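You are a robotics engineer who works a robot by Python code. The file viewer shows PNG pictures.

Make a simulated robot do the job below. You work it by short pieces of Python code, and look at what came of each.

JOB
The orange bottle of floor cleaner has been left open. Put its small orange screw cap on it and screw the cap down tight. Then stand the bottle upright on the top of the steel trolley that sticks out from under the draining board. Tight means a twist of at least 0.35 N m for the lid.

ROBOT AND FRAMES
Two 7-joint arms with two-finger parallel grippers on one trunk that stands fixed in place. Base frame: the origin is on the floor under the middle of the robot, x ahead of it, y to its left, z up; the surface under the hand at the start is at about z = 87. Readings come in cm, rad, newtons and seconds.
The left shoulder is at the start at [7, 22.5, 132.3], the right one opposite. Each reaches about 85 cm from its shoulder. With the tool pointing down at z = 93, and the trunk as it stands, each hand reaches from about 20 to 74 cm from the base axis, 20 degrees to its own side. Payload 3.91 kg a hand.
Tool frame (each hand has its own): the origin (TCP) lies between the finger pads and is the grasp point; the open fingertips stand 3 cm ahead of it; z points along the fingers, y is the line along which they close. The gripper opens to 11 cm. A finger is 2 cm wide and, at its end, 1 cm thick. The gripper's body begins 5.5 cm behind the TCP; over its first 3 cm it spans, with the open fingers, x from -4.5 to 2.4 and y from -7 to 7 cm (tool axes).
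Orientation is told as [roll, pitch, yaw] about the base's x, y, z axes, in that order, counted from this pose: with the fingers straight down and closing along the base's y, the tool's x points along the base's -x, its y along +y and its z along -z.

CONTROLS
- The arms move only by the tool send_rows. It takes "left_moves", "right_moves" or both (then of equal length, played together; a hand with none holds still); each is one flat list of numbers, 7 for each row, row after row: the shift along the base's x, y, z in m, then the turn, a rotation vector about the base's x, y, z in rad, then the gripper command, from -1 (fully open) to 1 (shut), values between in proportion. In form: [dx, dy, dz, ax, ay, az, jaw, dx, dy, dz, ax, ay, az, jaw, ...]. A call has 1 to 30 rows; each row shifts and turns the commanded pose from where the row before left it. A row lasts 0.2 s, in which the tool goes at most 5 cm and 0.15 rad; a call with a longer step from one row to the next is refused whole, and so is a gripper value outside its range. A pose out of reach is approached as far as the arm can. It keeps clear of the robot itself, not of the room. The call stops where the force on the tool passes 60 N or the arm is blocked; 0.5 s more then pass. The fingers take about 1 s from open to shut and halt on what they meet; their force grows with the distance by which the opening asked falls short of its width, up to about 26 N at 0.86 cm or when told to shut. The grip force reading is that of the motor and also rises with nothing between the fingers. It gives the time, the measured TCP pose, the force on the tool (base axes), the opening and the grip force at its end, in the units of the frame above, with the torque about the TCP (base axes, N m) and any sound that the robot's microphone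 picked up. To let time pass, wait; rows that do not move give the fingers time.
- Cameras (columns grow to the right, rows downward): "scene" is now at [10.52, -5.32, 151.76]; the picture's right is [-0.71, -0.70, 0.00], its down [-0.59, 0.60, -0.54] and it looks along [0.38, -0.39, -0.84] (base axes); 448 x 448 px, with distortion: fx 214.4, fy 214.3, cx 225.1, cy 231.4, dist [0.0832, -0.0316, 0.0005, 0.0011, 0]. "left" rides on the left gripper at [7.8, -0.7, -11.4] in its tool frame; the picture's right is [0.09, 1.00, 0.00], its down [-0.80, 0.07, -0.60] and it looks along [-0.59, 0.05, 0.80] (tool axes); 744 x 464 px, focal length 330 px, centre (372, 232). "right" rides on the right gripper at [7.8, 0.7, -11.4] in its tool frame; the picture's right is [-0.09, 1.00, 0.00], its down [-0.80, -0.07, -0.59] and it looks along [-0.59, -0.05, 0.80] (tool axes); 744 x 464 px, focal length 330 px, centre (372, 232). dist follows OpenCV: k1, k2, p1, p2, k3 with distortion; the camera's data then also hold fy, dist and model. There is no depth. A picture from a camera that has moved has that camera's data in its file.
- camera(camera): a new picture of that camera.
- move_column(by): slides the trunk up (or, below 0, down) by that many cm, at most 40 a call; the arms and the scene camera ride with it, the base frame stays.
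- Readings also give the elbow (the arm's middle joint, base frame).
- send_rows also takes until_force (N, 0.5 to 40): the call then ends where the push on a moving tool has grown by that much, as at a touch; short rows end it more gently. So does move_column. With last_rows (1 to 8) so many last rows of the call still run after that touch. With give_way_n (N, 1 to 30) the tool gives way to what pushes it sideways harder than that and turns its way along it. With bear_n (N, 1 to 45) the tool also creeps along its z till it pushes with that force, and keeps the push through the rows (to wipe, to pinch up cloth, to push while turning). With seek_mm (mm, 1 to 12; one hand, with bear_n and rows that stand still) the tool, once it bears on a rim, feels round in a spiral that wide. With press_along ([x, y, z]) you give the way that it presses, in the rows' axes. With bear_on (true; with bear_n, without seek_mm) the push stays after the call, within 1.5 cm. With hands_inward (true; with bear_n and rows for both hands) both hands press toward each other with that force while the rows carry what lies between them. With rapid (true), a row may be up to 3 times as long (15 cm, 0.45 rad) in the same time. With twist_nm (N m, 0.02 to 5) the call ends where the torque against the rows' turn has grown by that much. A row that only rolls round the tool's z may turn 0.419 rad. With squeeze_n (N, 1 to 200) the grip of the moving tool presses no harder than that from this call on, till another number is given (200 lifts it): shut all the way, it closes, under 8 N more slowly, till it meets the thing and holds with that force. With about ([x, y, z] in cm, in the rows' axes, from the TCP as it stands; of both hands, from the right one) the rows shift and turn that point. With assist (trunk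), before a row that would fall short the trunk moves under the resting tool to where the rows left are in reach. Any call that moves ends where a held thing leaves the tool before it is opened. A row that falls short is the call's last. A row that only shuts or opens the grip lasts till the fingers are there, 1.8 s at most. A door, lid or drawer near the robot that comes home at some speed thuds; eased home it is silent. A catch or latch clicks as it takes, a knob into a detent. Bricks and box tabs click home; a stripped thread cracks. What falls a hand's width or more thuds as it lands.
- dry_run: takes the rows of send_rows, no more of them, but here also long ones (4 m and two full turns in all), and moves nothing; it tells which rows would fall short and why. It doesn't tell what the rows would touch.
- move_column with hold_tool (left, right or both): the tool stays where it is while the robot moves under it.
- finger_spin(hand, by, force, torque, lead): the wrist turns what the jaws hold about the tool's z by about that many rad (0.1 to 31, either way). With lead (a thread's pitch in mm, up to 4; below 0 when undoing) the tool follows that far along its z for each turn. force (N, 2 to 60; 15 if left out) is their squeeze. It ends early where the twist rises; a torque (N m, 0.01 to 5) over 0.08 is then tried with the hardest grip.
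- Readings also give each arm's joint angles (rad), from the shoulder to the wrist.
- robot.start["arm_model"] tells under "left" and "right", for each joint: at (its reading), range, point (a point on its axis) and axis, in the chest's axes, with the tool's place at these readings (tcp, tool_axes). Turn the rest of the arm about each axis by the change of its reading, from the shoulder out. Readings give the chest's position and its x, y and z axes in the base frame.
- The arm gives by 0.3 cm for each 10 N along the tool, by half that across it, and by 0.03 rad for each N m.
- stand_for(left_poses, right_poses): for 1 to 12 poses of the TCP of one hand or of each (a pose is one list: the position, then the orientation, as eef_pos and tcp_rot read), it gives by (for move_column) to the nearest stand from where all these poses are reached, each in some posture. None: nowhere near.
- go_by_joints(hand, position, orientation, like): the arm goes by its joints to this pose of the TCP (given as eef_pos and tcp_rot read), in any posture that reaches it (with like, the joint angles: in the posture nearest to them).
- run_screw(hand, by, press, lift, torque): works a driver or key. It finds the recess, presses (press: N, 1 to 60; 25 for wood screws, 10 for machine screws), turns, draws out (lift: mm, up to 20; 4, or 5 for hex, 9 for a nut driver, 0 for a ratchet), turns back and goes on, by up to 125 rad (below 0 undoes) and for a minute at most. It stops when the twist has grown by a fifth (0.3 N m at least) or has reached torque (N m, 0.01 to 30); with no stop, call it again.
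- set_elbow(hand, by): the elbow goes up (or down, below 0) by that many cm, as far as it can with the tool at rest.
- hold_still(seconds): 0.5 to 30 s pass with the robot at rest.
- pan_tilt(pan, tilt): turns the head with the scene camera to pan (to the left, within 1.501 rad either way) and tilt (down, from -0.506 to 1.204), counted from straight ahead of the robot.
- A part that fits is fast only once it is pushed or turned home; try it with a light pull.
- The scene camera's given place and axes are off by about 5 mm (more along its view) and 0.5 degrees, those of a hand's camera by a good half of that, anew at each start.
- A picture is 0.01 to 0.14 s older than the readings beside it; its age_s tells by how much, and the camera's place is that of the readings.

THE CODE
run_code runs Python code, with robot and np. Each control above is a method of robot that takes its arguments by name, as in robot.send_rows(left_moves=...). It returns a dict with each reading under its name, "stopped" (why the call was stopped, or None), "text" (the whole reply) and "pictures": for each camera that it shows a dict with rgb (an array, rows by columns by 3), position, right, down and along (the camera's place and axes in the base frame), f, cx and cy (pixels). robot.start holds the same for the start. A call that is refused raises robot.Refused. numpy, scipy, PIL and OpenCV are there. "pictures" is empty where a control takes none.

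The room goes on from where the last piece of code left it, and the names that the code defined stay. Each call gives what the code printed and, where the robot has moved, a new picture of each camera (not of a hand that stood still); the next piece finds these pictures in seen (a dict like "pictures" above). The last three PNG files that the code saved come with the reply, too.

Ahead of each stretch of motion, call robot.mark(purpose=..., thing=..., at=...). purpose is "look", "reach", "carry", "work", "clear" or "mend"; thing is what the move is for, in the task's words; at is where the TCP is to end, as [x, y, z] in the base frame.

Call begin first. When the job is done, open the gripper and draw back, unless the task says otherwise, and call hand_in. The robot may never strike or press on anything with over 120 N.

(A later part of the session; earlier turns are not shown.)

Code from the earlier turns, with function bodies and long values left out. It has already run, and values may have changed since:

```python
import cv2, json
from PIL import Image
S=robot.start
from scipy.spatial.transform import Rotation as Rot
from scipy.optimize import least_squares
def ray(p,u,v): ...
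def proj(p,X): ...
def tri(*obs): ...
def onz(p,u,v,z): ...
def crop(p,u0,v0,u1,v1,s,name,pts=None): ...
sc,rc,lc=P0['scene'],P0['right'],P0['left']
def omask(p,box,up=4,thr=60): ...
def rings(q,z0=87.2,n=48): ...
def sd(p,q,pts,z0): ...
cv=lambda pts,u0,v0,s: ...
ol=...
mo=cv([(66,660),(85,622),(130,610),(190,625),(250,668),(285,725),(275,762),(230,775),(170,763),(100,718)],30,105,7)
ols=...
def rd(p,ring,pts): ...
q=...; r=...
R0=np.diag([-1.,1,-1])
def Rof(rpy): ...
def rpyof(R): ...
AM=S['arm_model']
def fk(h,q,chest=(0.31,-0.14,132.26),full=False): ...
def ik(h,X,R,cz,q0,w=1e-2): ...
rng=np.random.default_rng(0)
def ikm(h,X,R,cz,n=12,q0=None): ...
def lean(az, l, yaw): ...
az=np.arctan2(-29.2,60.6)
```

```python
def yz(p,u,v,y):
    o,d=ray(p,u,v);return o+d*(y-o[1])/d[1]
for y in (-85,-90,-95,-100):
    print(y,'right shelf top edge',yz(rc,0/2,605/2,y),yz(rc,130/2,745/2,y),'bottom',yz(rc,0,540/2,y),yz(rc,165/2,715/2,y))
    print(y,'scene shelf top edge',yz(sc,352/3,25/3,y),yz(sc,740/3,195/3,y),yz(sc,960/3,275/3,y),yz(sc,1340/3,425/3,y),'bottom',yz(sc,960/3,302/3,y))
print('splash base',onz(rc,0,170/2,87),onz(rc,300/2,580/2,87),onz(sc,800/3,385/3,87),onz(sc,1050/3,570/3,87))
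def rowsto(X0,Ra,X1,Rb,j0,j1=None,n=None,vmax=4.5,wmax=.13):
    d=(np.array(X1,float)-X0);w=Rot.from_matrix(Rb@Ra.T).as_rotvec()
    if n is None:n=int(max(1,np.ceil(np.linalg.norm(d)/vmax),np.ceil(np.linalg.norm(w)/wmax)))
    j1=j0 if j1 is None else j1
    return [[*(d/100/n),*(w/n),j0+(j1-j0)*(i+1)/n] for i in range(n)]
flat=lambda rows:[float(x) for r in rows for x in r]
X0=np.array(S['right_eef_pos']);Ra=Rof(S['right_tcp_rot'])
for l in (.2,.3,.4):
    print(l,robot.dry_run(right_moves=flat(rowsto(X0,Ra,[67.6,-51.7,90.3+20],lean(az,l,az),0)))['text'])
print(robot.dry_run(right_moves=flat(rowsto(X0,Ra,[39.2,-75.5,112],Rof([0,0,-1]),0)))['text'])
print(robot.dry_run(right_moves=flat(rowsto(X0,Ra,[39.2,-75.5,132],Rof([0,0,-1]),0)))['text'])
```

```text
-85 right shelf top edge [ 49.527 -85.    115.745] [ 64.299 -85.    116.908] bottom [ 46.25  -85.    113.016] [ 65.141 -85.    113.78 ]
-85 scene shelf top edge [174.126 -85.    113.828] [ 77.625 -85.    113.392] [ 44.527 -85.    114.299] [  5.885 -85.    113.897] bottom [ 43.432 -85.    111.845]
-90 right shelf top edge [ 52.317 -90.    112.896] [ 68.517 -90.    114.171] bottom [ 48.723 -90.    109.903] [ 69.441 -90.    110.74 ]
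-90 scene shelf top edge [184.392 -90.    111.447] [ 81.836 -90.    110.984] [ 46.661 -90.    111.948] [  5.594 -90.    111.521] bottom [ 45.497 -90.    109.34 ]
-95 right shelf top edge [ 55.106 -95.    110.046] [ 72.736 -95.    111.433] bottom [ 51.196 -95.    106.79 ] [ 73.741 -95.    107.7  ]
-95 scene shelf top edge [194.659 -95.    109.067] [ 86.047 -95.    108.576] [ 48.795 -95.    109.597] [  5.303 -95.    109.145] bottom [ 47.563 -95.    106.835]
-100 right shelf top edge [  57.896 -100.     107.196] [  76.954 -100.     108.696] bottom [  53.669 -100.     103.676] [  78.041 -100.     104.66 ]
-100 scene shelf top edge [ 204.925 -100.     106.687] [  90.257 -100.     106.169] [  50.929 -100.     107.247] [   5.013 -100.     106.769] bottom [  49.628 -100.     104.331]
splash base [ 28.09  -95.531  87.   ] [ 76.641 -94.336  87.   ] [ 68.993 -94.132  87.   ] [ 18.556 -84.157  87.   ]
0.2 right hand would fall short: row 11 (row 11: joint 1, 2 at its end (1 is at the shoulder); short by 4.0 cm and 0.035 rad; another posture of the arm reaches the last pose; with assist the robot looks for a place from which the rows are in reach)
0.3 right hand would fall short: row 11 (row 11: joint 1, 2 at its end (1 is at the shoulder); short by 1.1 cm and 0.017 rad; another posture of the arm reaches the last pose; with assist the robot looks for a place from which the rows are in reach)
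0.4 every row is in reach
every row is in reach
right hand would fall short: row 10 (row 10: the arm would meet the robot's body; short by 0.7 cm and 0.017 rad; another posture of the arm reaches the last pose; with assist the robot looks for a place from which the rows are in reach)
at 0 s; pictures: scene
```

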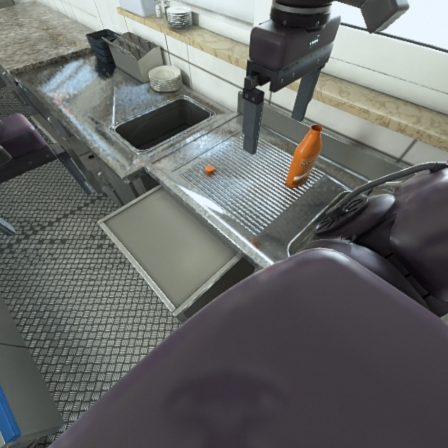

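```python
def longrows(X0,Ra,wps,j=0):
    rows=[]
    for X,R in wps:
        rows+=rowsto(X0,Ra,X,R,j,n=1);X0=np.array(X,float);Ra=R
    return rows
az2=np.arctan2(-53,32.2)
for dz in (0,8,14,20,26):
    for l in (.3,.4,.5,.6,.75):
        Rg=lean(az,l,az);Rn=lean(az2,l,az2);u=np.array([0,0,dz])
        wps=[(np.array([60,-48,102])+u,Rg),(np.array([67.8,-51.8,90.3])+u,Rg),(np.array([62,-54,104])+u,Rg),(np.array([42,-70,118])+u,Rn),(np.array([39.2,-75.5,115])+u,Rn),(np.array([39.2,-75.5,111])+u,Rn),(np.array([39.2,-75.5,112])+u,Rof([0,0,az2]))]
        t=robot.dry_run(right_moves=flat(longrows(X0,Ra,wps)))['text']
        print(dz,l,t[:230])
```

```text
0 0.3 right hand would fall short: row 2, 3 (row 2: joint 1, 2 at its end (1 is at the shoulder); short by 10.9 cm and 0.0 rad; another posture of the arm reaches the last pose; with assist the robot looks for a place from which the row
0 0.4 right hand would fall short: row 2, 3 (row 2: joint 1, 2 at its end (1 is at the shoulder); short by 9.8 cm and 0.0 rad; another posture of the arm reaches the last pose; with assist the robot looks for a place from which the rows
0 0.5 right hand would fall short: row 2, 3 (row 2: joint 1, 2 at its end (1 is at the shoulder); short by 9.2 cm and 0.0 rad; another posture of the arm reaches the last pose; with assist the robot looks for a place from which the rows
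0 0.6 right hand would fall short: row 2, 3 (row 2: joint 1, 2 at its end (1 is at the shoulder); short by 8.8 cm and 0.0 rad; another posture of the arm reaches the last pose; with assist the robot looks for a place from which the rows
0 0.75 right hand would fall short: row 2, 3 (row 2: joint 1, 2 at its end (1 is at the shoulder); short by 8.8 cm and 0.0 rad; another posture of the arm reaches the last pose; with assist the robot looks for a place from which the rows
8 0.3 right hand would fall short: row 2, 3 (row 2: joint 1, 2 at its end (1 is at the shoulder); short by 6.1 cm and 0.0 rad; another posture of the arm reaches the last pose; with assist the robot looks for a place from which the rows
8 0.4 right hand would fall short: row 2, 3 (row 2: joint 1, 2 at its end (1 is at the shoulder); short by 4.7 cm and 0.0 rad; another posture of the arm reaches the last pose; with assist the robot looks for a place from which the rows
8 0.5 right hand would fall short: row 2, 3 (row 2: joint 1, 2 at its end (1 is at the shoulder); short by 3.7 cm and 0.0 rad; another posture of the arm reaches the last pose; with assist the robot looks for a place from which the rows
8 0.6 right hand would fall short: row 2 (row 2: joint 1, 2 at its end (1 is at the shoulder); short by 3.0 cm and 0.0 rad; another posture of the arm reaches the last pose; with assist the robot looks for a place from which the rows ar
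8 0.75 right hand would fall short: row 2 (row 2: joint 1, 2 at its end (1 is at the shoulder); short by 2.6 cm and 0.0 rad; another posture of the arm reaches the last pose; with assist the robot looks for a place from which the rows ar
14 0.3 right hand would fall short: row 2, 3 (row 2: joint 1, 2 at its end (1 is at the shoulder); short by 3.3 cm and 0.0 rad; another posture of the arm reaches the last pose; with assist the robot looks for a place from which the rows
14 0.4 right hand would fall short: row 2 (row 2: joint 1, 2 at its end (1 is at the shoulder); short by 1.4 cm and 0.0 rad; another posture of the arm reaches the last pose; with assist the robot looks for a place from which the rows ar
14 0.5 every row is in reach
14 0.6 every row is in reach
14 0.75 every row is in reach
20 0.3 right hand would fall short: row 2 (row 2: joint 1, 2 at its end (1 is at the shoulder); short by 1.4 cm and 0.0 rad; another posture of the arm reaches the last pose; with assist the robot looks for a place from which the rows ar
20 0.4 every row is in reach
20 0.5 every row is in reach
20 0.6 every row is in reach
20 0.75 every row is in reach
26 0.3 right hand would fall short: row 2, 3, 4, 5, 7 (row 2: joint 1, 2 at its end (1 is at the shoulder); short by 2.5 cm and 0.0 rad; the last pose is in reach with the trunk moved by 10.0 cm; with assist the robot looks for a place f
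26 0.4 right hand would fall short: row 7 (row 7: the arm would meet the robot's body; short by 0.3 cm and 0.14 rad; the last pose is in reach with the trunk moved by 10.0 cm; with assist the robot looks for a place from which the rows a
26 0.5 right hand would fall short: row 7 (row 7: the arm would meet the robot's body; short by 0.2 cm and 0.14 rad; the last pose is in reach with the trunk moved by 10.0 cm; with assist the robot looks for a place from which the rows a
26 0.6 right hand would fall short: row 7 (row 7: the arm would meet the robot's body; short by 0.2 cm and 0.14 rad; the last pose is in reach with the trunk moved by 10.0 cm; with assist the robot looks for a place from which the rows a
26 0.75 right hand would fall short: row 7 (row 7: the arm would meet the robot's body; short by 0.2 cm and 0.14 rad; the last pose is in reach with the trunk moved by 10.0 cm; with assist the robot looks for a place from which the rows a
at 0 s; pictures: scene
```

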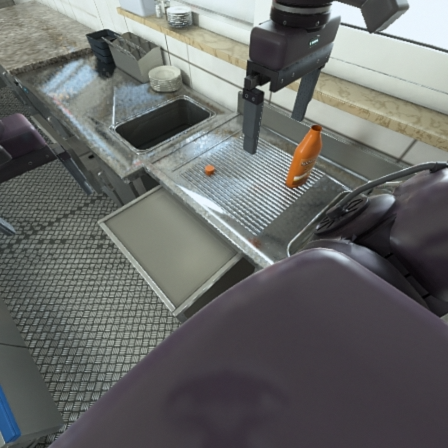

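```python
for dz in (14,16,18):
    for l in (.45,.5):
        Rg=lean(az,l,az);Rn=lean(az2,l,az2);u=np.array([0,0,dz])
        c=np.array([68.3,-52.1,88.3]);n=np.array([39.5,-76.2,110.8])
        wps=[(c-14*Rg[:,2]+u,Rg),(c-2.1*Rg[:,2]+u,Rg),(np.array([61,-54,104])+u,Rg),(np.array([42,-69,118])+u,Rn),(n-6*Rn[:,2]+u,Rn),(n-2.1*Rn[:,2]+u,Rn),(n+[0,0,2]+u,Rof([0,0,az2]))]
        wps+=[(n+[0,0,2]+u,Rof([0,0,az2+k])) for k in (1,2,3,4,5,5.5)]
        t=robot.dry_run(right_moves=flat(longrows(X0,Ra,wps)))['text']
        print(dz,l,t[:260])
```

```text
14 0.45 right hand would fall short: row 2 (row 2: joint 1, 2 at its end (1 is at the shoulder); short by 0.4 cm and 0.0 rad; another posture of the arm reaches the last pose; with assist the robot looks for a place from which the rows are in reach)
14 0.5 every row is in reach
16 0.45 every row is in reach
16 0.5 every row is in reach
18 0.45 every row is in reach
18 0.5 every row is in reach
at 0 s; pictures: scene
```

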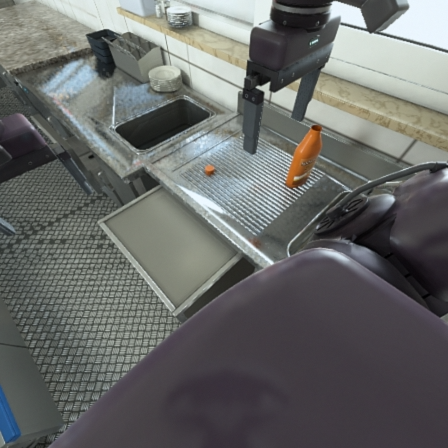

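```python
from scipy.interpolate import CubicSpline
from scipy.spatial.transform import Slerp
last={'r':S}
def pose(h='right'):
    r=last['r'];return np.array(r[h+'_eef_pos']),Rof(r[h+'_tcp_rot'])
def show(r,h='right'):
    if h+'_eef_pos' in r: last['r']=r
    print('stopped',r.get('stopped'),'t',r.get('t'))
    for k in ('eef_pos','tcp_rot','ft_force','torque','opening','grasp_force','joint angles','elbow'):
        print('  ',k,r.get(h+'_'+k))
    print('  ',{k:v for k,v in r.items() if not k.startswith(('left_','right_')) and k not in('pictures','text','stopped','t','chest axes','head pan, tilt')})
def path(wps,j0,j1=None,h='right',v=3.6,w=.11,start=None,nmin=3):
    Xs,Rs=pose(h) if start is None else start
    Xs=[Xs]+[np.array(x,float) for x,_ in wps];Rs=Rot.from_matrix([Rs]+[R for _,R in wps])
    seg=[max(np.linalg.norm(Xs[i+1]-Xs[i])/v,(Rs[i+1]*Rs[i].inv()).magnitude()/w,1e-3) for i in range(len(wps))]
    T=np.r_[0,np.cumsum(seg)];cs=CubicSpline(T,Xs,bc_type='natural');sl=Slerp(T,Rs)
    n=max(nmin,int(np.ceil(T[-1]))+2)
    vel=np.minimum(1,np.minimum(np.arange(1,n+1),np.arange(n,0,-1))/3.)
    s=np.clip(np.r_[0,np.cumsum(vel)]/vel.sum()*T[-1],0,T[-1])
    P=cs(s);Q=sl(s);j1=j0 if j1 is None else j1
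    return [[*((P[i+1]-P[i])/100),*(Q[i+1]*Q[i].inv()).as_rotvec(),j0+(j1-j0)*(i+1)/n] for i in range(n)]
jaw=lambda cm:1-2*cm/11.
L=.48;Rg=lean(az,L,az)
capc=np.array([67.7,-51.8,88.7])
pre=capc-13*Rg[:,2]
robot.mark(purpose='reach',thing='small orange screw cap',at=[float(x) for x in capc-2.1*Rg[:,2]])
r=robot.move_column(by=-16.5);show(r)
pic1=robot.camera(camera='right')['pictures']['right']
rows=path([(pre,Rg)],-1,jaw(6.8))
print(len(rows),robot.dry_run(right_moves=flat(rows))['text'])
r=robot.send_rows(right_moves=flat(rows));show(r)
```

```text
stopped None t 2.5
   eef_pos [28.5, -34.09, 117.34]
   tcp_rot [0.002, 0.002, 0.0]
   ft_force [0.0, 0.3, -0.2]
   torque [-0.03, 0.02, 0.02]
   opening 11.01
   grasp_force 0.0
   joint angles [0.429, 2.543, 0.133, 2.192, -1.464, 1.098, 2.094]
   elbow [-1.57, -39.14, 139.31]
   {'trunk travel left (down, up)': [-65.3, 28.7], 'chest position': [0.32, -0.09, 115.98]}
14 every row is in reach
stopped None t 6.4
   eef_pos [62.23, -49.19, 100.23]
   tcp_rot [-0.003, -0.479, -0.448]
   ft_force [-0.1, -0.3, 0.4]
   torque [0.01, 0.02, -0.01]
   opening 6.82
   grasp_force 0.1
   joint angles [-0.716, 2.347, 0.363, 1.374, -0.833, 0.267, 2.531]
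   elbow [22.49, -43.32, 130.84]
   {"right joints allow a turn about the tool's z of": [0.698, -5.76], 'trunk travel left (down, up)': [-65.3, 28.7], 'chest position': [0.43, -0.17, 115.86]}
at 6 s; pictures: scene, right, left
```

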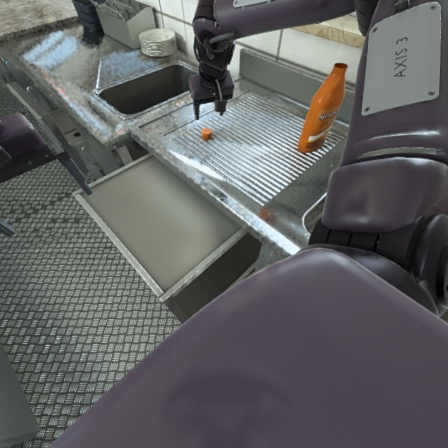

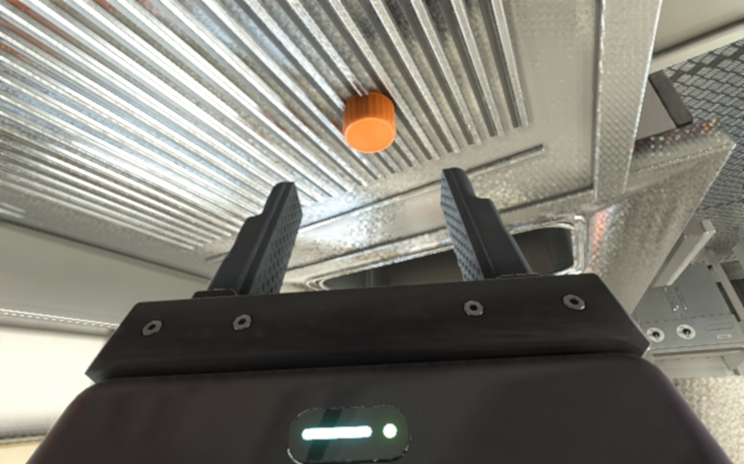

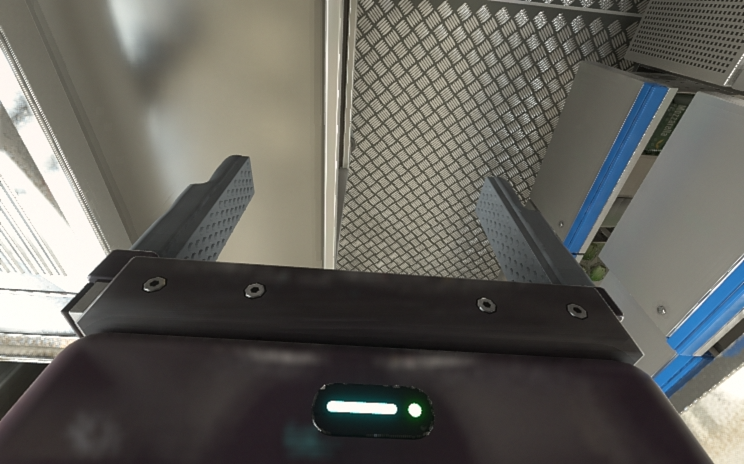

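```python
pic2=seen['right'];sc2=seen['scene'];lc2=seen['left'];pose2=pose()
print({k:v for k,v in pic2.items() if k!='rgb'})
crop(pic2,330,80,410,165,10,'a.png')
Image.fromarray(pic1['rgb']).resize((1488,928),Image.LANCZOS).save('b.png')
crop(rc,290,240,326,276,20,'c.png')
```

```text
{'position': array([ 51.49, -43.07, 106.73]), 'right': array([0.502, 0.864, 0.037]), 'down': array([ 0.363, -0.25 ,  0.897]), 'along': array([ 0.785, -0.437, -0.44 ]), 'f': 330.5, 'cx': 372.0, 'cy': 232.0, 'age_s': 0.051}
at 6 s; pictures: a.png, b.png, c.png
```

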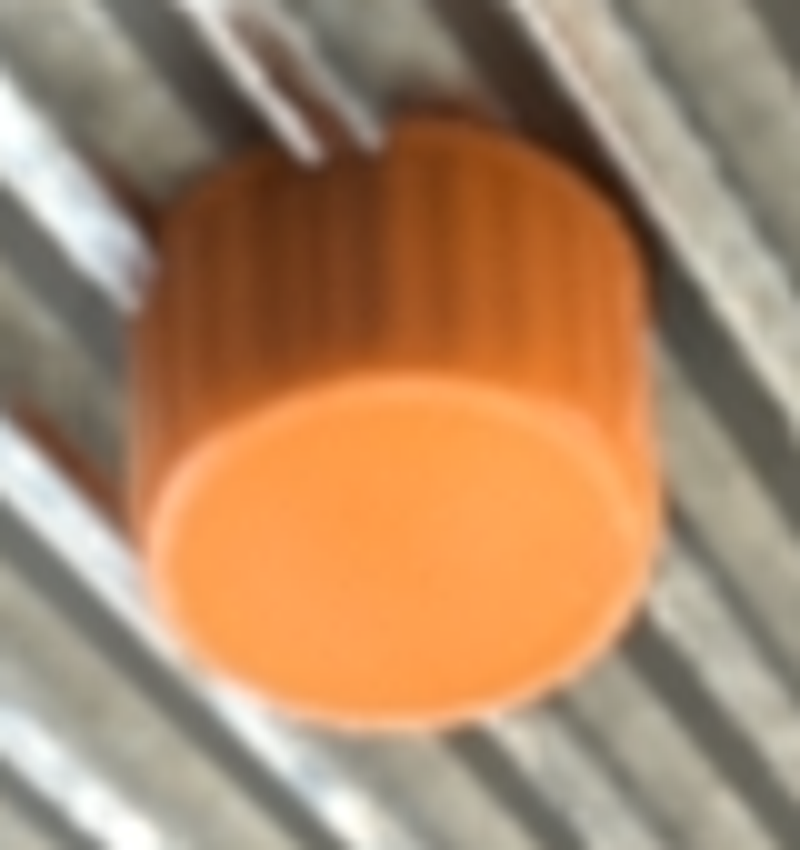

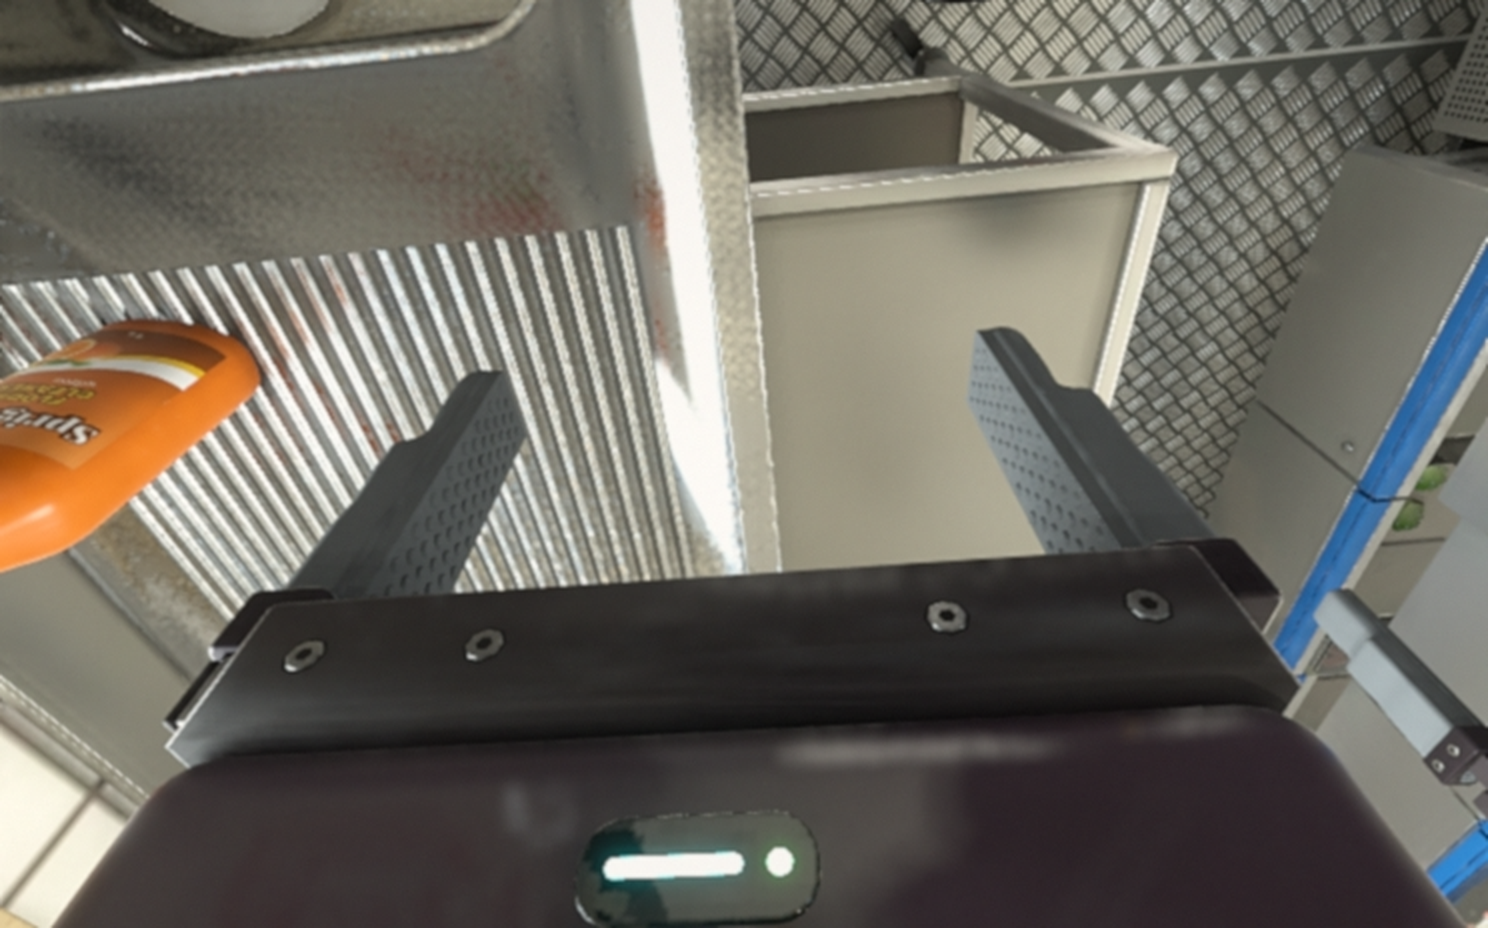

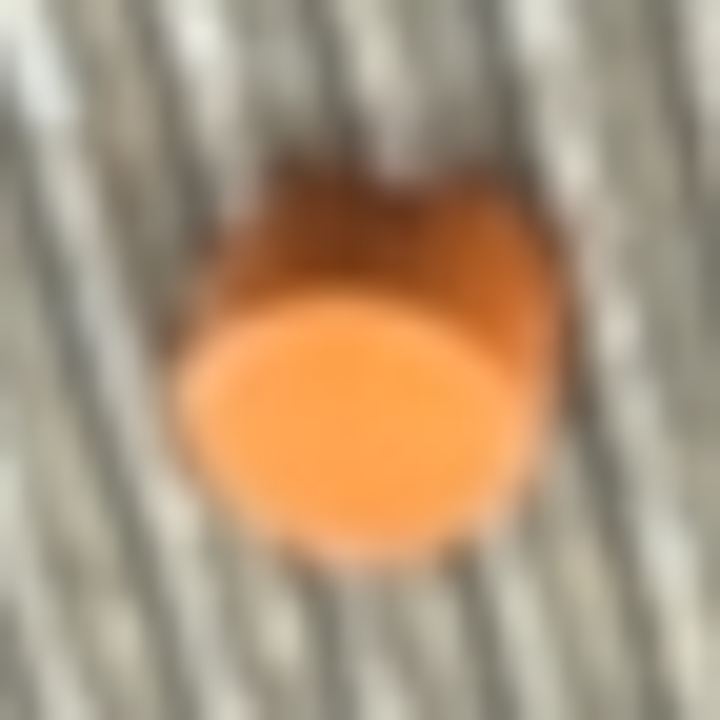

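```python
def circ(c,r,n=72,ax=None):
    t=np.linspace(0,2*np.pi,n,endpoint=False);P=np.c_[r*np.cos(t),r*np.sin(t),np.zeros(n)]
    if ax is not None:P=P@ax.T
    return P+c
def cyl(q): return np.vstack([circ(np.array(q[:3]),q[3]-.12),circ(np.array(q[:3])-[0,0,.12],q[3]),circ(np.array(q[:3])-[0,0,q[4]],q[3])])
o2=cv([(132,400),(133,500),(145,585),(200,668),(290,716),(390,730),(500,708),(600,645),(650,570),(660,490),(652,370),(645,275),(600,190),(520,140),(440,122),(260,160),(190,205)],330,80,10)
o0=cv([(172,400),(205,485),(280,548),(370,570),(460,545),(525,480),(550,400),(562,300),(535,215),(480,180),(290,175),(215,270)],290,240,20)
ol0=cv([(165,315),(195,400),(290,480),(400,513),(480,495),(560,445),(622,385),(600,310),(540,245),(360,180),(290,210),(200,258)],15,140,12)
for use in (0,1):
    f=lambda q:np.r_[rd(pic2,cyl(q),o2),rd(rc,cyl(q),o0)*.7,rd(lc,cyl(q),ol0)*.7*use]
    r_=least_squares(f,[67.6,-51.7,89.7,2,2.3],diff_step=1e-4);print(r_.x,np.std(r_.fun))
capq=r_.x
crop(pic2,330,80,410,165,10,'a.png',proj(pic2,cyl(capq)))
print('rib end',tri((rc,660/2,165/2),(pic1,630/2,227/2)))
print('trolley corner',tri((rc,1077/2,113/2),(pic1,1177/2,152/2)))
print('label corner',tri((rc,*cv([(1003,205)],30,105,7)[0]),(pic1,226/2,357/2)))
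Xg,Rr=pose2
print('fingertips proj',proj(pic2,[Xg+Rr@[sx,sy*3.41,3] for sx in (1,-1) for sy in (-1,1)]))
crop(pic2,230,150,520,300,4,'b.png',proj(pic2,[Xg+Rr@[sx,sy*3.41,3] for sx in (1,-1) for sy in (-1,1)]));
```

```text
[ 68.383 -52.313  89.215   2.008   2.391] 0.5086493723311787
[ 67.89  -52.047  89.711   1.947   2.336] 0.6737717367948758
rib end (array([ 32.277, -41.084,  88.229]), [0.04, 0.04])
trolley corner (array([32.653, -5.569, 81.428]), [0.02, 0.02])
label corner (array([ 38.178, -69.768,  88.507]), [0.13, 0.13])
fingertips proj [[296.826 175.064]
 [439.069 163.729]
 [305.359 209.88 ]
 [437.729 200.068]]
at 6 s; pictures: a.png, b.png
```

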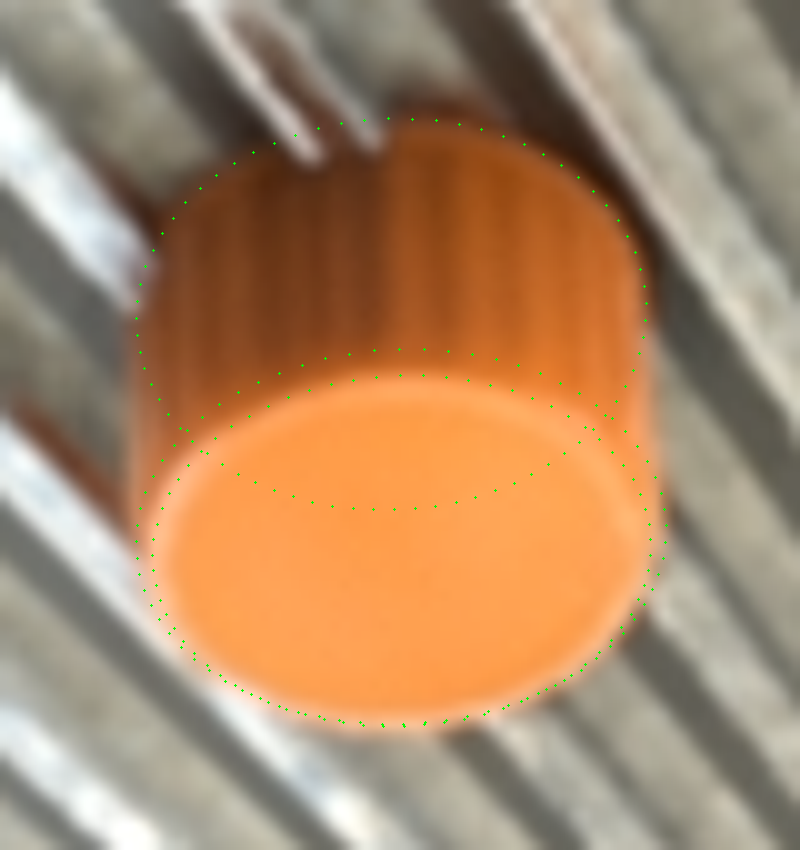

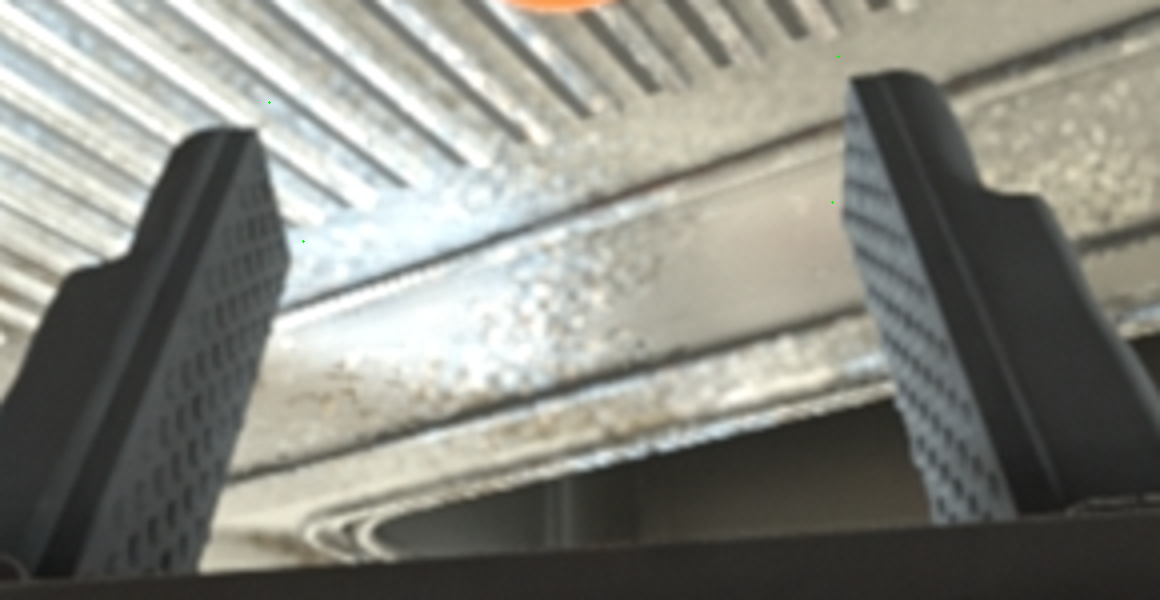

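```python
for h,p in (('right',rc),('left',lc)):
    X,R=np.array(S[h+'_eef_pos']),Rof(S[h+'_tcp_rot'])
    print(h,R.T@(p['position']-X),R.T@p['right'],R.T@p['down'],R.T@p['along'])
    for zt in (3,2.5):
        pts=proj(p,[X+R@[sx,sy*5.51,zt] for sx in (1,-1) for sy in (-1,1)]);print(zt,pts.ravel())
    pts=proj(p,[X+R@[sx,sy*5.51,3] for sx in (1,-1) for sy in (-1,1)])
    a=np.hstack([crop(p,215,140,285,230,9,None,pts),crop(p,460,140,530,230,9,None,pts)]);Image.fromarray(a).save(h+'.png')
```

```text
right [  7.73    0.733 -11.459] [-0.088  0.996  0.002] [-0.801 -0.07  -0.594] [-0.592 -0.054  0.804]
3 [256.108 174.749 487.89  156.009 267.515 209.616 483.122 193.476]
2.5 [253.087 179.583 490.983 160.531 264.982 214.946 485.87  198.601]
left [  7.712  -0.743 -11.527] [0.089 0.996 0.002] [-0.8    0.073 -0.596] [-0.593  0.052  0.803]
3 [257.887 154.118 489.026 173.462 262.496 191.555 477.497 208.32 ]
2.5 [254.812 158.594 492.024 178.273 259.761 196.631 480.006 213.626]
at 6 s; pictures: right.png, left.png
```

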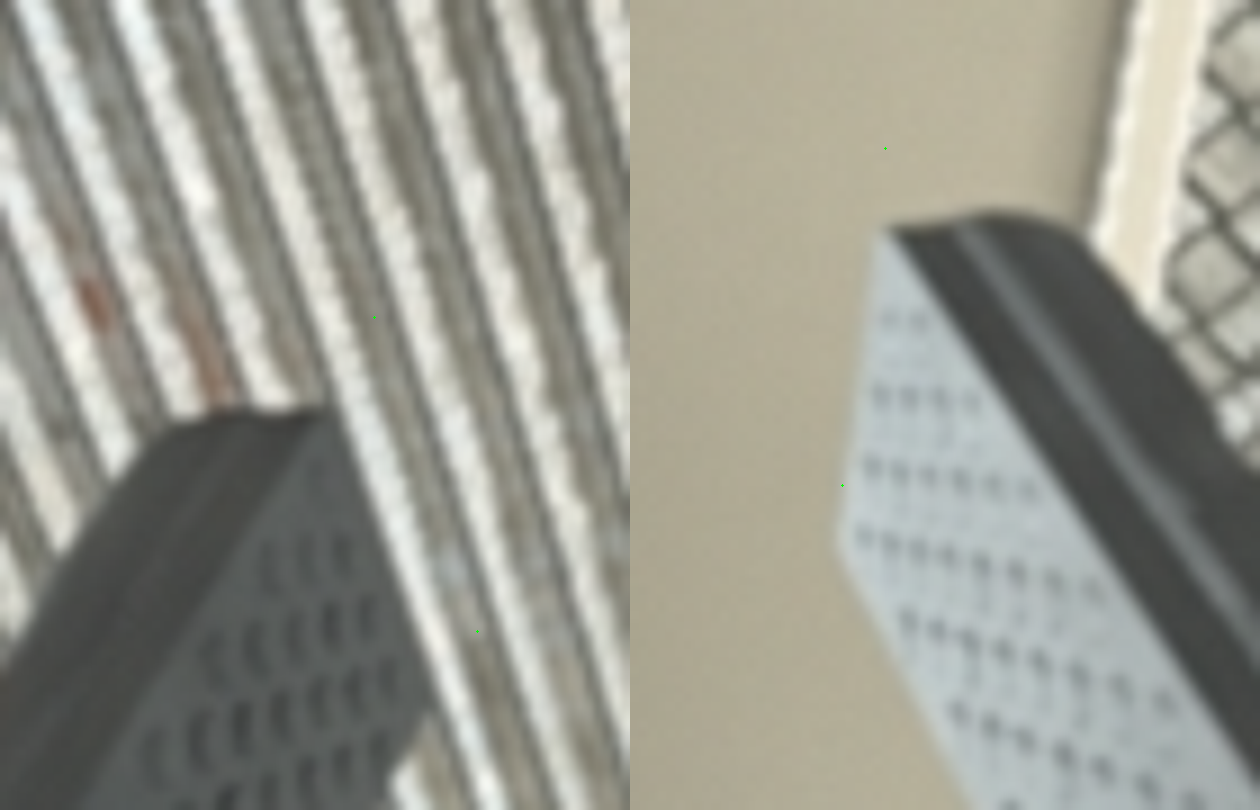

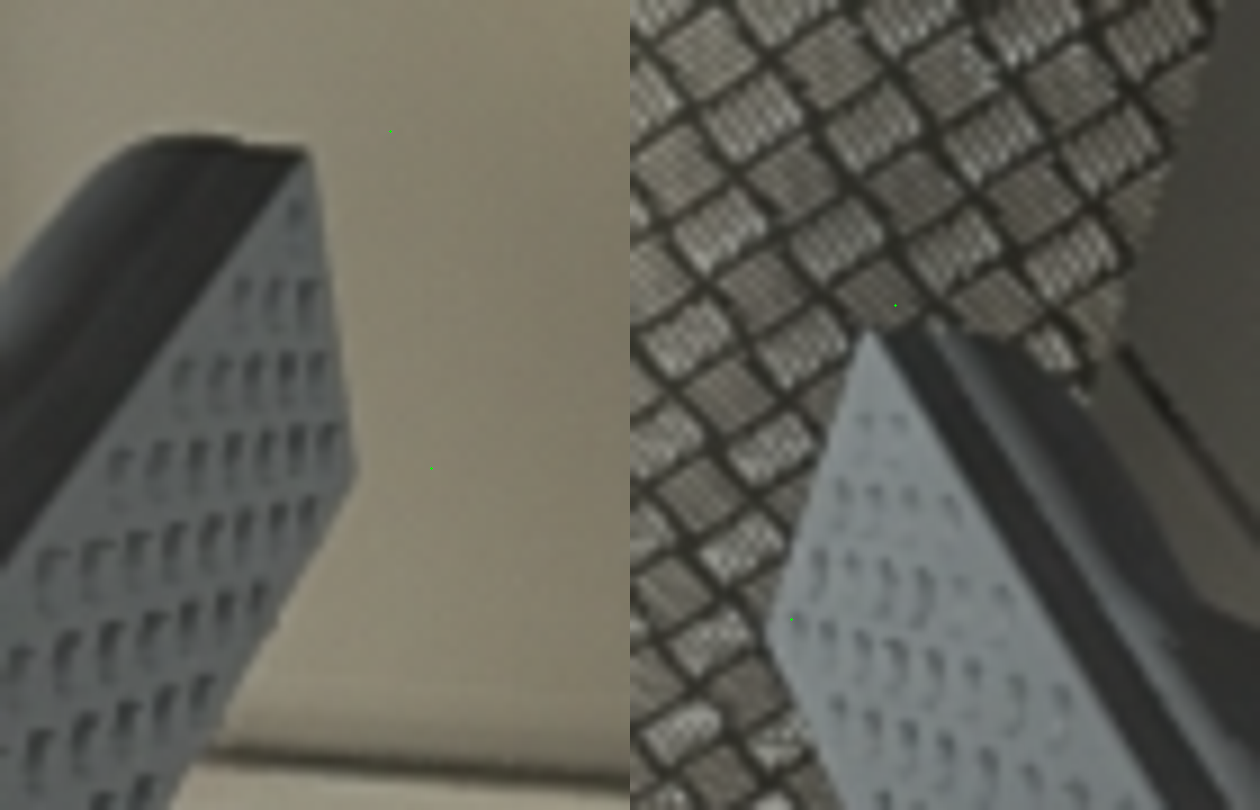

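```python
capc=np.array([68.2,-52.2,88.7])
rows=path([(capc-5.2*Rg[:,2],Rg)],jaw(6.8),v=2.5)
r=robot.send_rows(right_moves=flat(rows));show(r)
pic3=robot.camera(camera='right')['pictures']['right'];pose3=pose()
crop(pic3,310,105,430,235,8,'a.png',proj(pic3,cyl(capq)));
```

```text
stopped None t 7.9
   eef_pos [65.91, -51.15, 93.21]
   tcp_rot [0.003, -0.482, -0.45]
   ft_force [0.3, 0.5, 0.3]
   torque [-0.01, 0.01, 0.01]
   opening 6.82
   grasp_force 0.1
   joint angles [-1.002, 2.398, 0.412, 1.15, -0.672, 0.284, 2.538]
   elbow [27.03, -42.16, 126.51]
   {"right joints allow a turn about the tool's z of": [0.698, -5.76], 'trunk travel left (down, up)': [-65.3, 28.7], 'chest position': [0.47, -0.19, 115.86]}
at 8 s; pictures: scene, right, a.png
```

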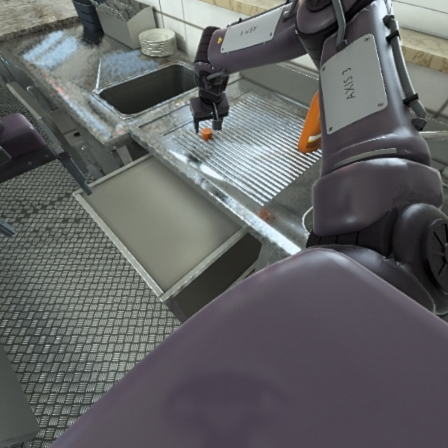

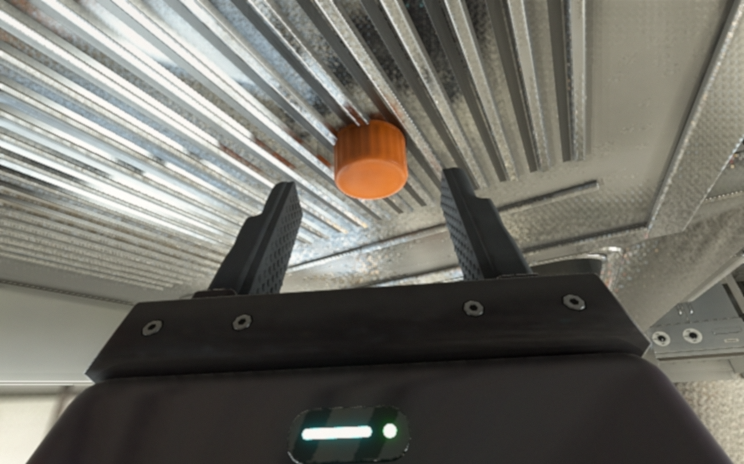

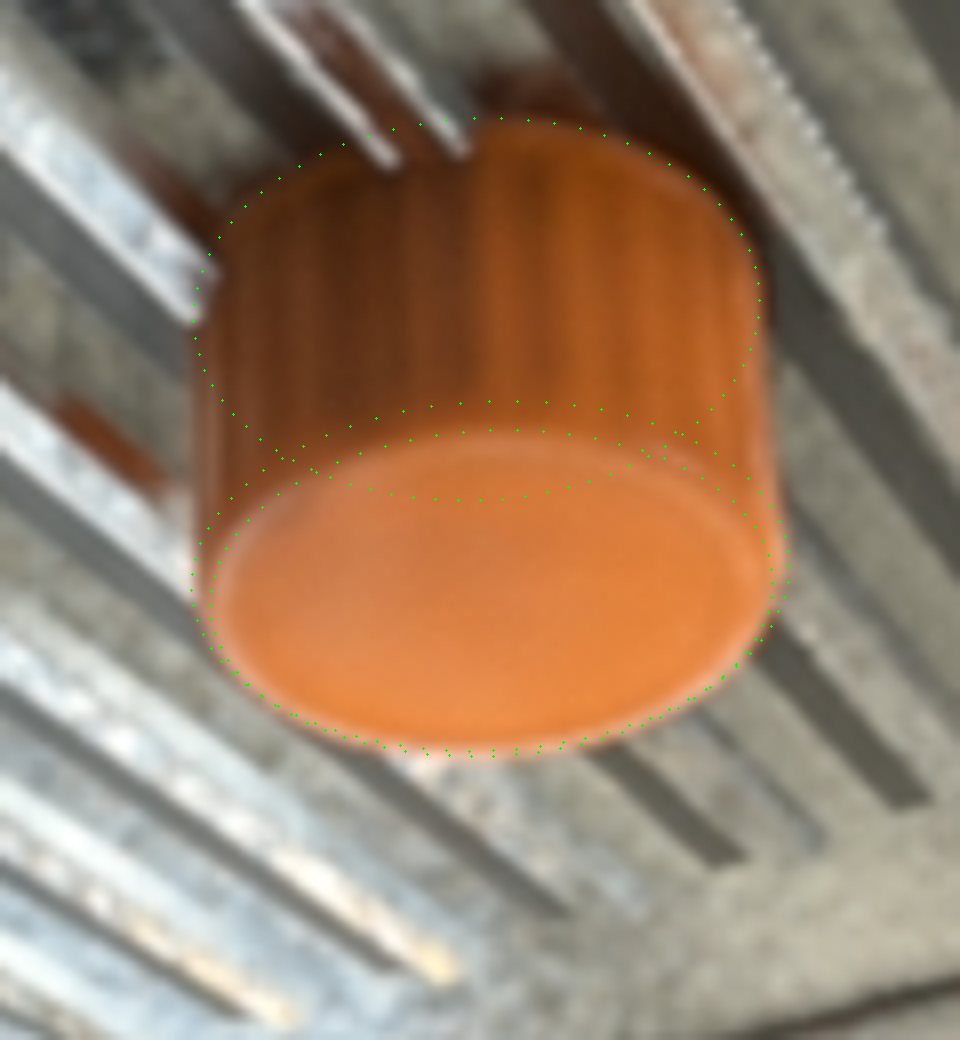

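```python
capc=np.array([67.82,-52.06,88.85])
tg=capc-1.95*Rg[:,2]
rows=path([(tg,Rg)],jaw(6.8),jaw(5.6),v=1.0)
r=robot.send_rows(right_moves=flat(rows),until_force=5);show(r)
pic4=r['pictures']['right'];pose4=pose()
if not r['stopped']:
    r=robot.send_rows(right_moves=[0,0,0,0,0,0,1],squeeze_n=18);show(r)
pic5=robot.camera(camera='right')['pictures']['right'];pose5=pose()
a=np.hstack([crop(p,290,120,460,260,5,None,proj(p,cyl(capq))) for p in (pic4,pic5)]);Image.fromarray(a).save('a.png')
```

```text
stopped None t 9.9
   eef_pos [66.98, -51.49, 90.7]
   tcp_rot [-0.006, -0.48, -0.445]
   ft_force [-0.5, 0.2, 0.0]
   torque [0.0, -0.02, -0.05]
   opening 5.59
   grasp_force 0.1
   joint angles [-1.105, 2.431, 0.428, 1.061, -0.63, 0.3, 2.545]
   elbow [29.04, -41.68, 124.6]
   {"right joints allow a turn about the tool's z of": [0.524, -5.76], 'trunk travel left (down, up)': [-65.3, 28.7], 'chest position': [0.47, -0.18, 115.86]}
Traceback (most recent call last):
  File "code16", line 6, in <module>
    pic4=r['pictures']['right'];pose4=pose()
         ~~~~~~~~~~~~~^^^^^^^^^
KeyError: 'right'
at 10 s; pictures: scene, right
```

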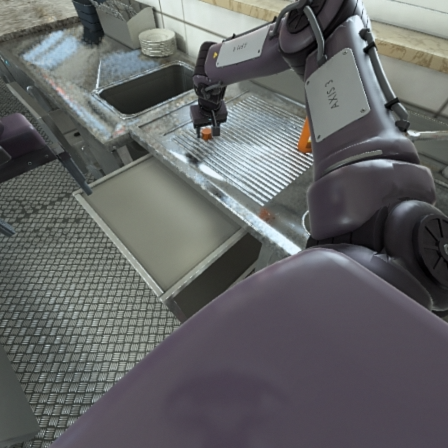

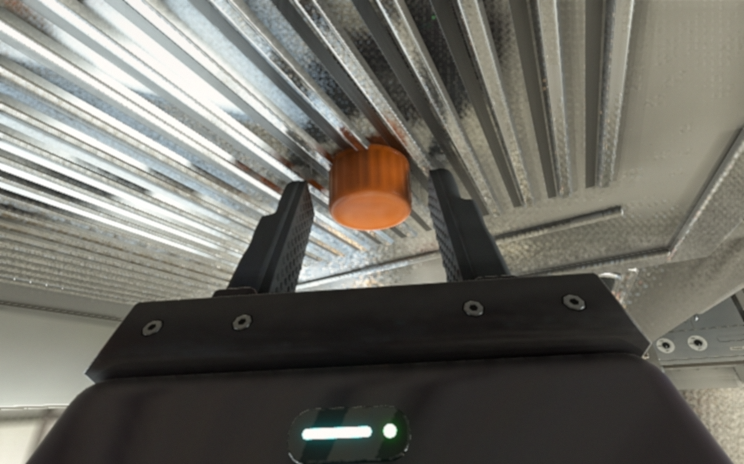

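```python
pic4=seen['right'];pose4=pose()
def edgepts(p,model_pts,w=3.0,n=60):
    # refine the convex outline of model_pts along its normals by the orange edge
    uv=proj(p,model_pts).astype(np.float32);h=cv2.convexHull(uv)[:,0]
    h=np.vstack([h,h[:1]]);s=np.r_[0,np.cumsum(np.linalg.norm(np.diff(h,axis=0),axis=1))]
    ss=np.linspace(0,s[-1],n,endpoint=False);f=lambda x:np.c_[np.interp(x%s[-1],s,h[:,0]),np.interp(x%s[-1],s,h[:,1])]
    P=f(ss);T=f(ss+1)-f(ss-1);N=np.c_[T[:,1],-T[:,0]];N/=np.linalg.norm(N,axis=1)[:,None]
    N*=np.sign(((P-P.mean(0))*N).sum(1))[:,None]
    im=p['rgb'].astype(np.float32);ch=im[...,0]-im[...,2];out=[]
    from scipy.ndimage import map_coordinates
    ts=np.linspace(-w,w,25)
    for a,b in zip(P,N):
        q=a+ts[:,None]*b;v=map_coordinates(ch,[q[:,1],q[:,0]],order=1)
        hi,lo=v[:4].mean(),v[-3:].mean()
        if hi-lo<45 or lo>30: continue
        k=np.where(v<(hi+lo)/2)[0][0]
        if k==0: continue
        t=ts[k-1]+(ts[k]-ts[k-1])*(v[k-1]-(hi+lo)/2)/(v[k-1]-v[k]);out.append(a+t*b)
    return np.array(out)
E=[edgepts(p,cyl(capq)) for p in (pic2,pic3,pic4)]
r_=least_squares(lambda q:np.concatenate([rd(p,cyl(q),e) for p,e in zip((pic2,pic3,pic4),E)]),capq,diff_step=1e-4,loss='soft_l1',f_scale=.4);print(r_.x,np.std(r_.fun));capq2=r_.x
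X,R=pose4
for u,v in ((306,181.5),(430,170)):
    o,d=ray(pic4,u,v);s=(1-(o-X)@R[:,0])/(d@R[:,0]);Pt=o+s*d;print('tip corner',Pt,R.T@(Pt-X))
print('cap top in tool',R.T@(capq2[:3]-X))
crop(pic4,290,130,460,250,7,'a.png',np.vstack([proj(pic4,cyl(capq2)),E[2]]));
```

```text
[ 67.797 -52.009  89.783   1.923   2.337] 0.385380213389682
tip corner [ 65.665 -54.169  88.599] [ 1.    -2.973  1.866]
tip corner [ 68.143 -49.172  88.435] [1.    2.605 2.017]
cap top in tool [-0.429 -0.109  1.258]
at 10 s; pictures: a.png
```

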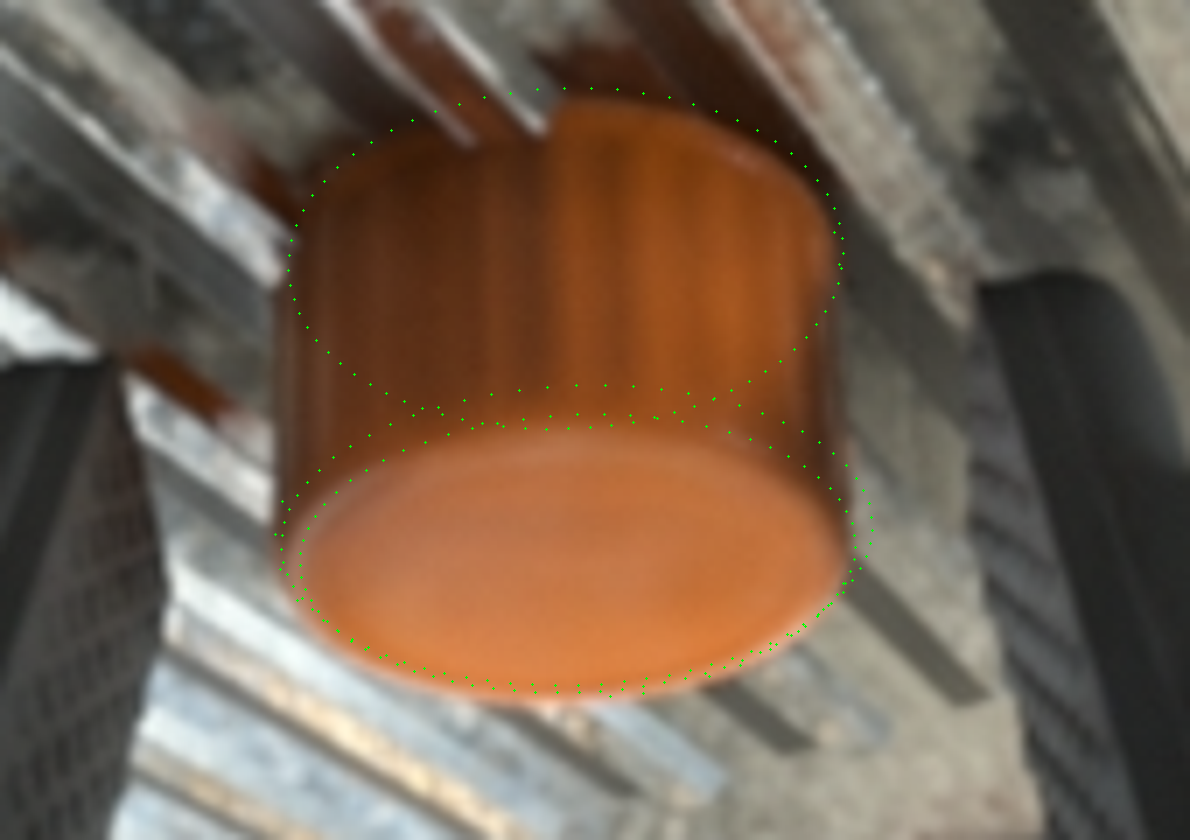

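```python
def camR(p): return np.array([p['right'],p['down'],p['along']]).T
for p,(X,R) in ((rc,(np.array(S['right_eef_pos']),Rof(S['right_tcp_rot']))),(pic2,pose2),(pic3,pose3),(pic4,pose4)):
    print(R.T@(p['position']-X),(R.T@camR(p)).T.ravel(), p['position'])
print(tg)
for i in range(3):
    p=robot.camera(camera='right');print(p['pictures']['right']['position'],p['pictures']['right']['along'],p['text'][:100])
```

```text
[  7.73    0.733 -11.459] [-0.088  0.996  0.002 -0.801 -0.07  -0.594 -0.592 -0.054  0.804] [ 20.68 -33.3  145.21]
[  7.948   0.83  -11.454] [-0.086  0.996 -0.    -0.8   -0.07  -0.595 -0.593 -0.051  0.804] [ 51.49 -43.07 106.73]
[  7.801   0.808 -11.336] [-0.089  0.996 -0.001 -0.799 -0.072 -0.597 -0.595 -0.053  0.802] [ 55.29 -45.16  99.64]
[  7.741   0.628 -11.453] [-0.089  0.996  0.001 -0.801 -0.071 -0.595 -0.593 -0.054  0.804] [ 56.31 -45.63  97.28]
[ 67.009 -51.669  90.58 ]
[ 56.31 -45.63  97.28] [ 0.784 -0.439 -0.439] taken
[ 56.31 -45.63  97.28] [ 0.784 -0.439 -0.439] taken
[ 56.31 -45.63  97.28] [ 0.784 -0.439 -0.439] taken
at 10 s; pictures: none, as the robot has not moved
```

```python
r=robot.send_rows(right_moves=[0,0,0,0,0,0,1],squeeze_n=18);show(r)
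pic5=robot.camera(camera='right')['pictures']['right'];pose5=pose()
a=np.hstack([crop(p,290,120,460,260,5,None,proj(p,cyl(capq2))) for p in (pic4,pic5)]);Image.fromarray(a).save('a.png')
```

```text
stopped None t 11.6
   eef_pos [67.02, -51.5, 90.66]
   tcp_rot [-0.006, -0.474, -0.449]
   ft_force [0.2, -0.4, 0.7]
   torque [-0.03, 0.0, -0.01]
   opening 3.9
   grasp_force 15.4
   joint angles [-1.11, 2.433, 0.429, 1.052, -0.632, 0.311, 2.545]
   elbow [28.75, -41.61, 124.31]
   {"right joints allow a turn about the tool's z of": [0.524, -5.76], 'trunk travel left (down, up)': [-65.3, 28.7], 'chest position': [0.47, -0.17, 115.86]}
at 12 s; pictures: scene, right, a.png
```

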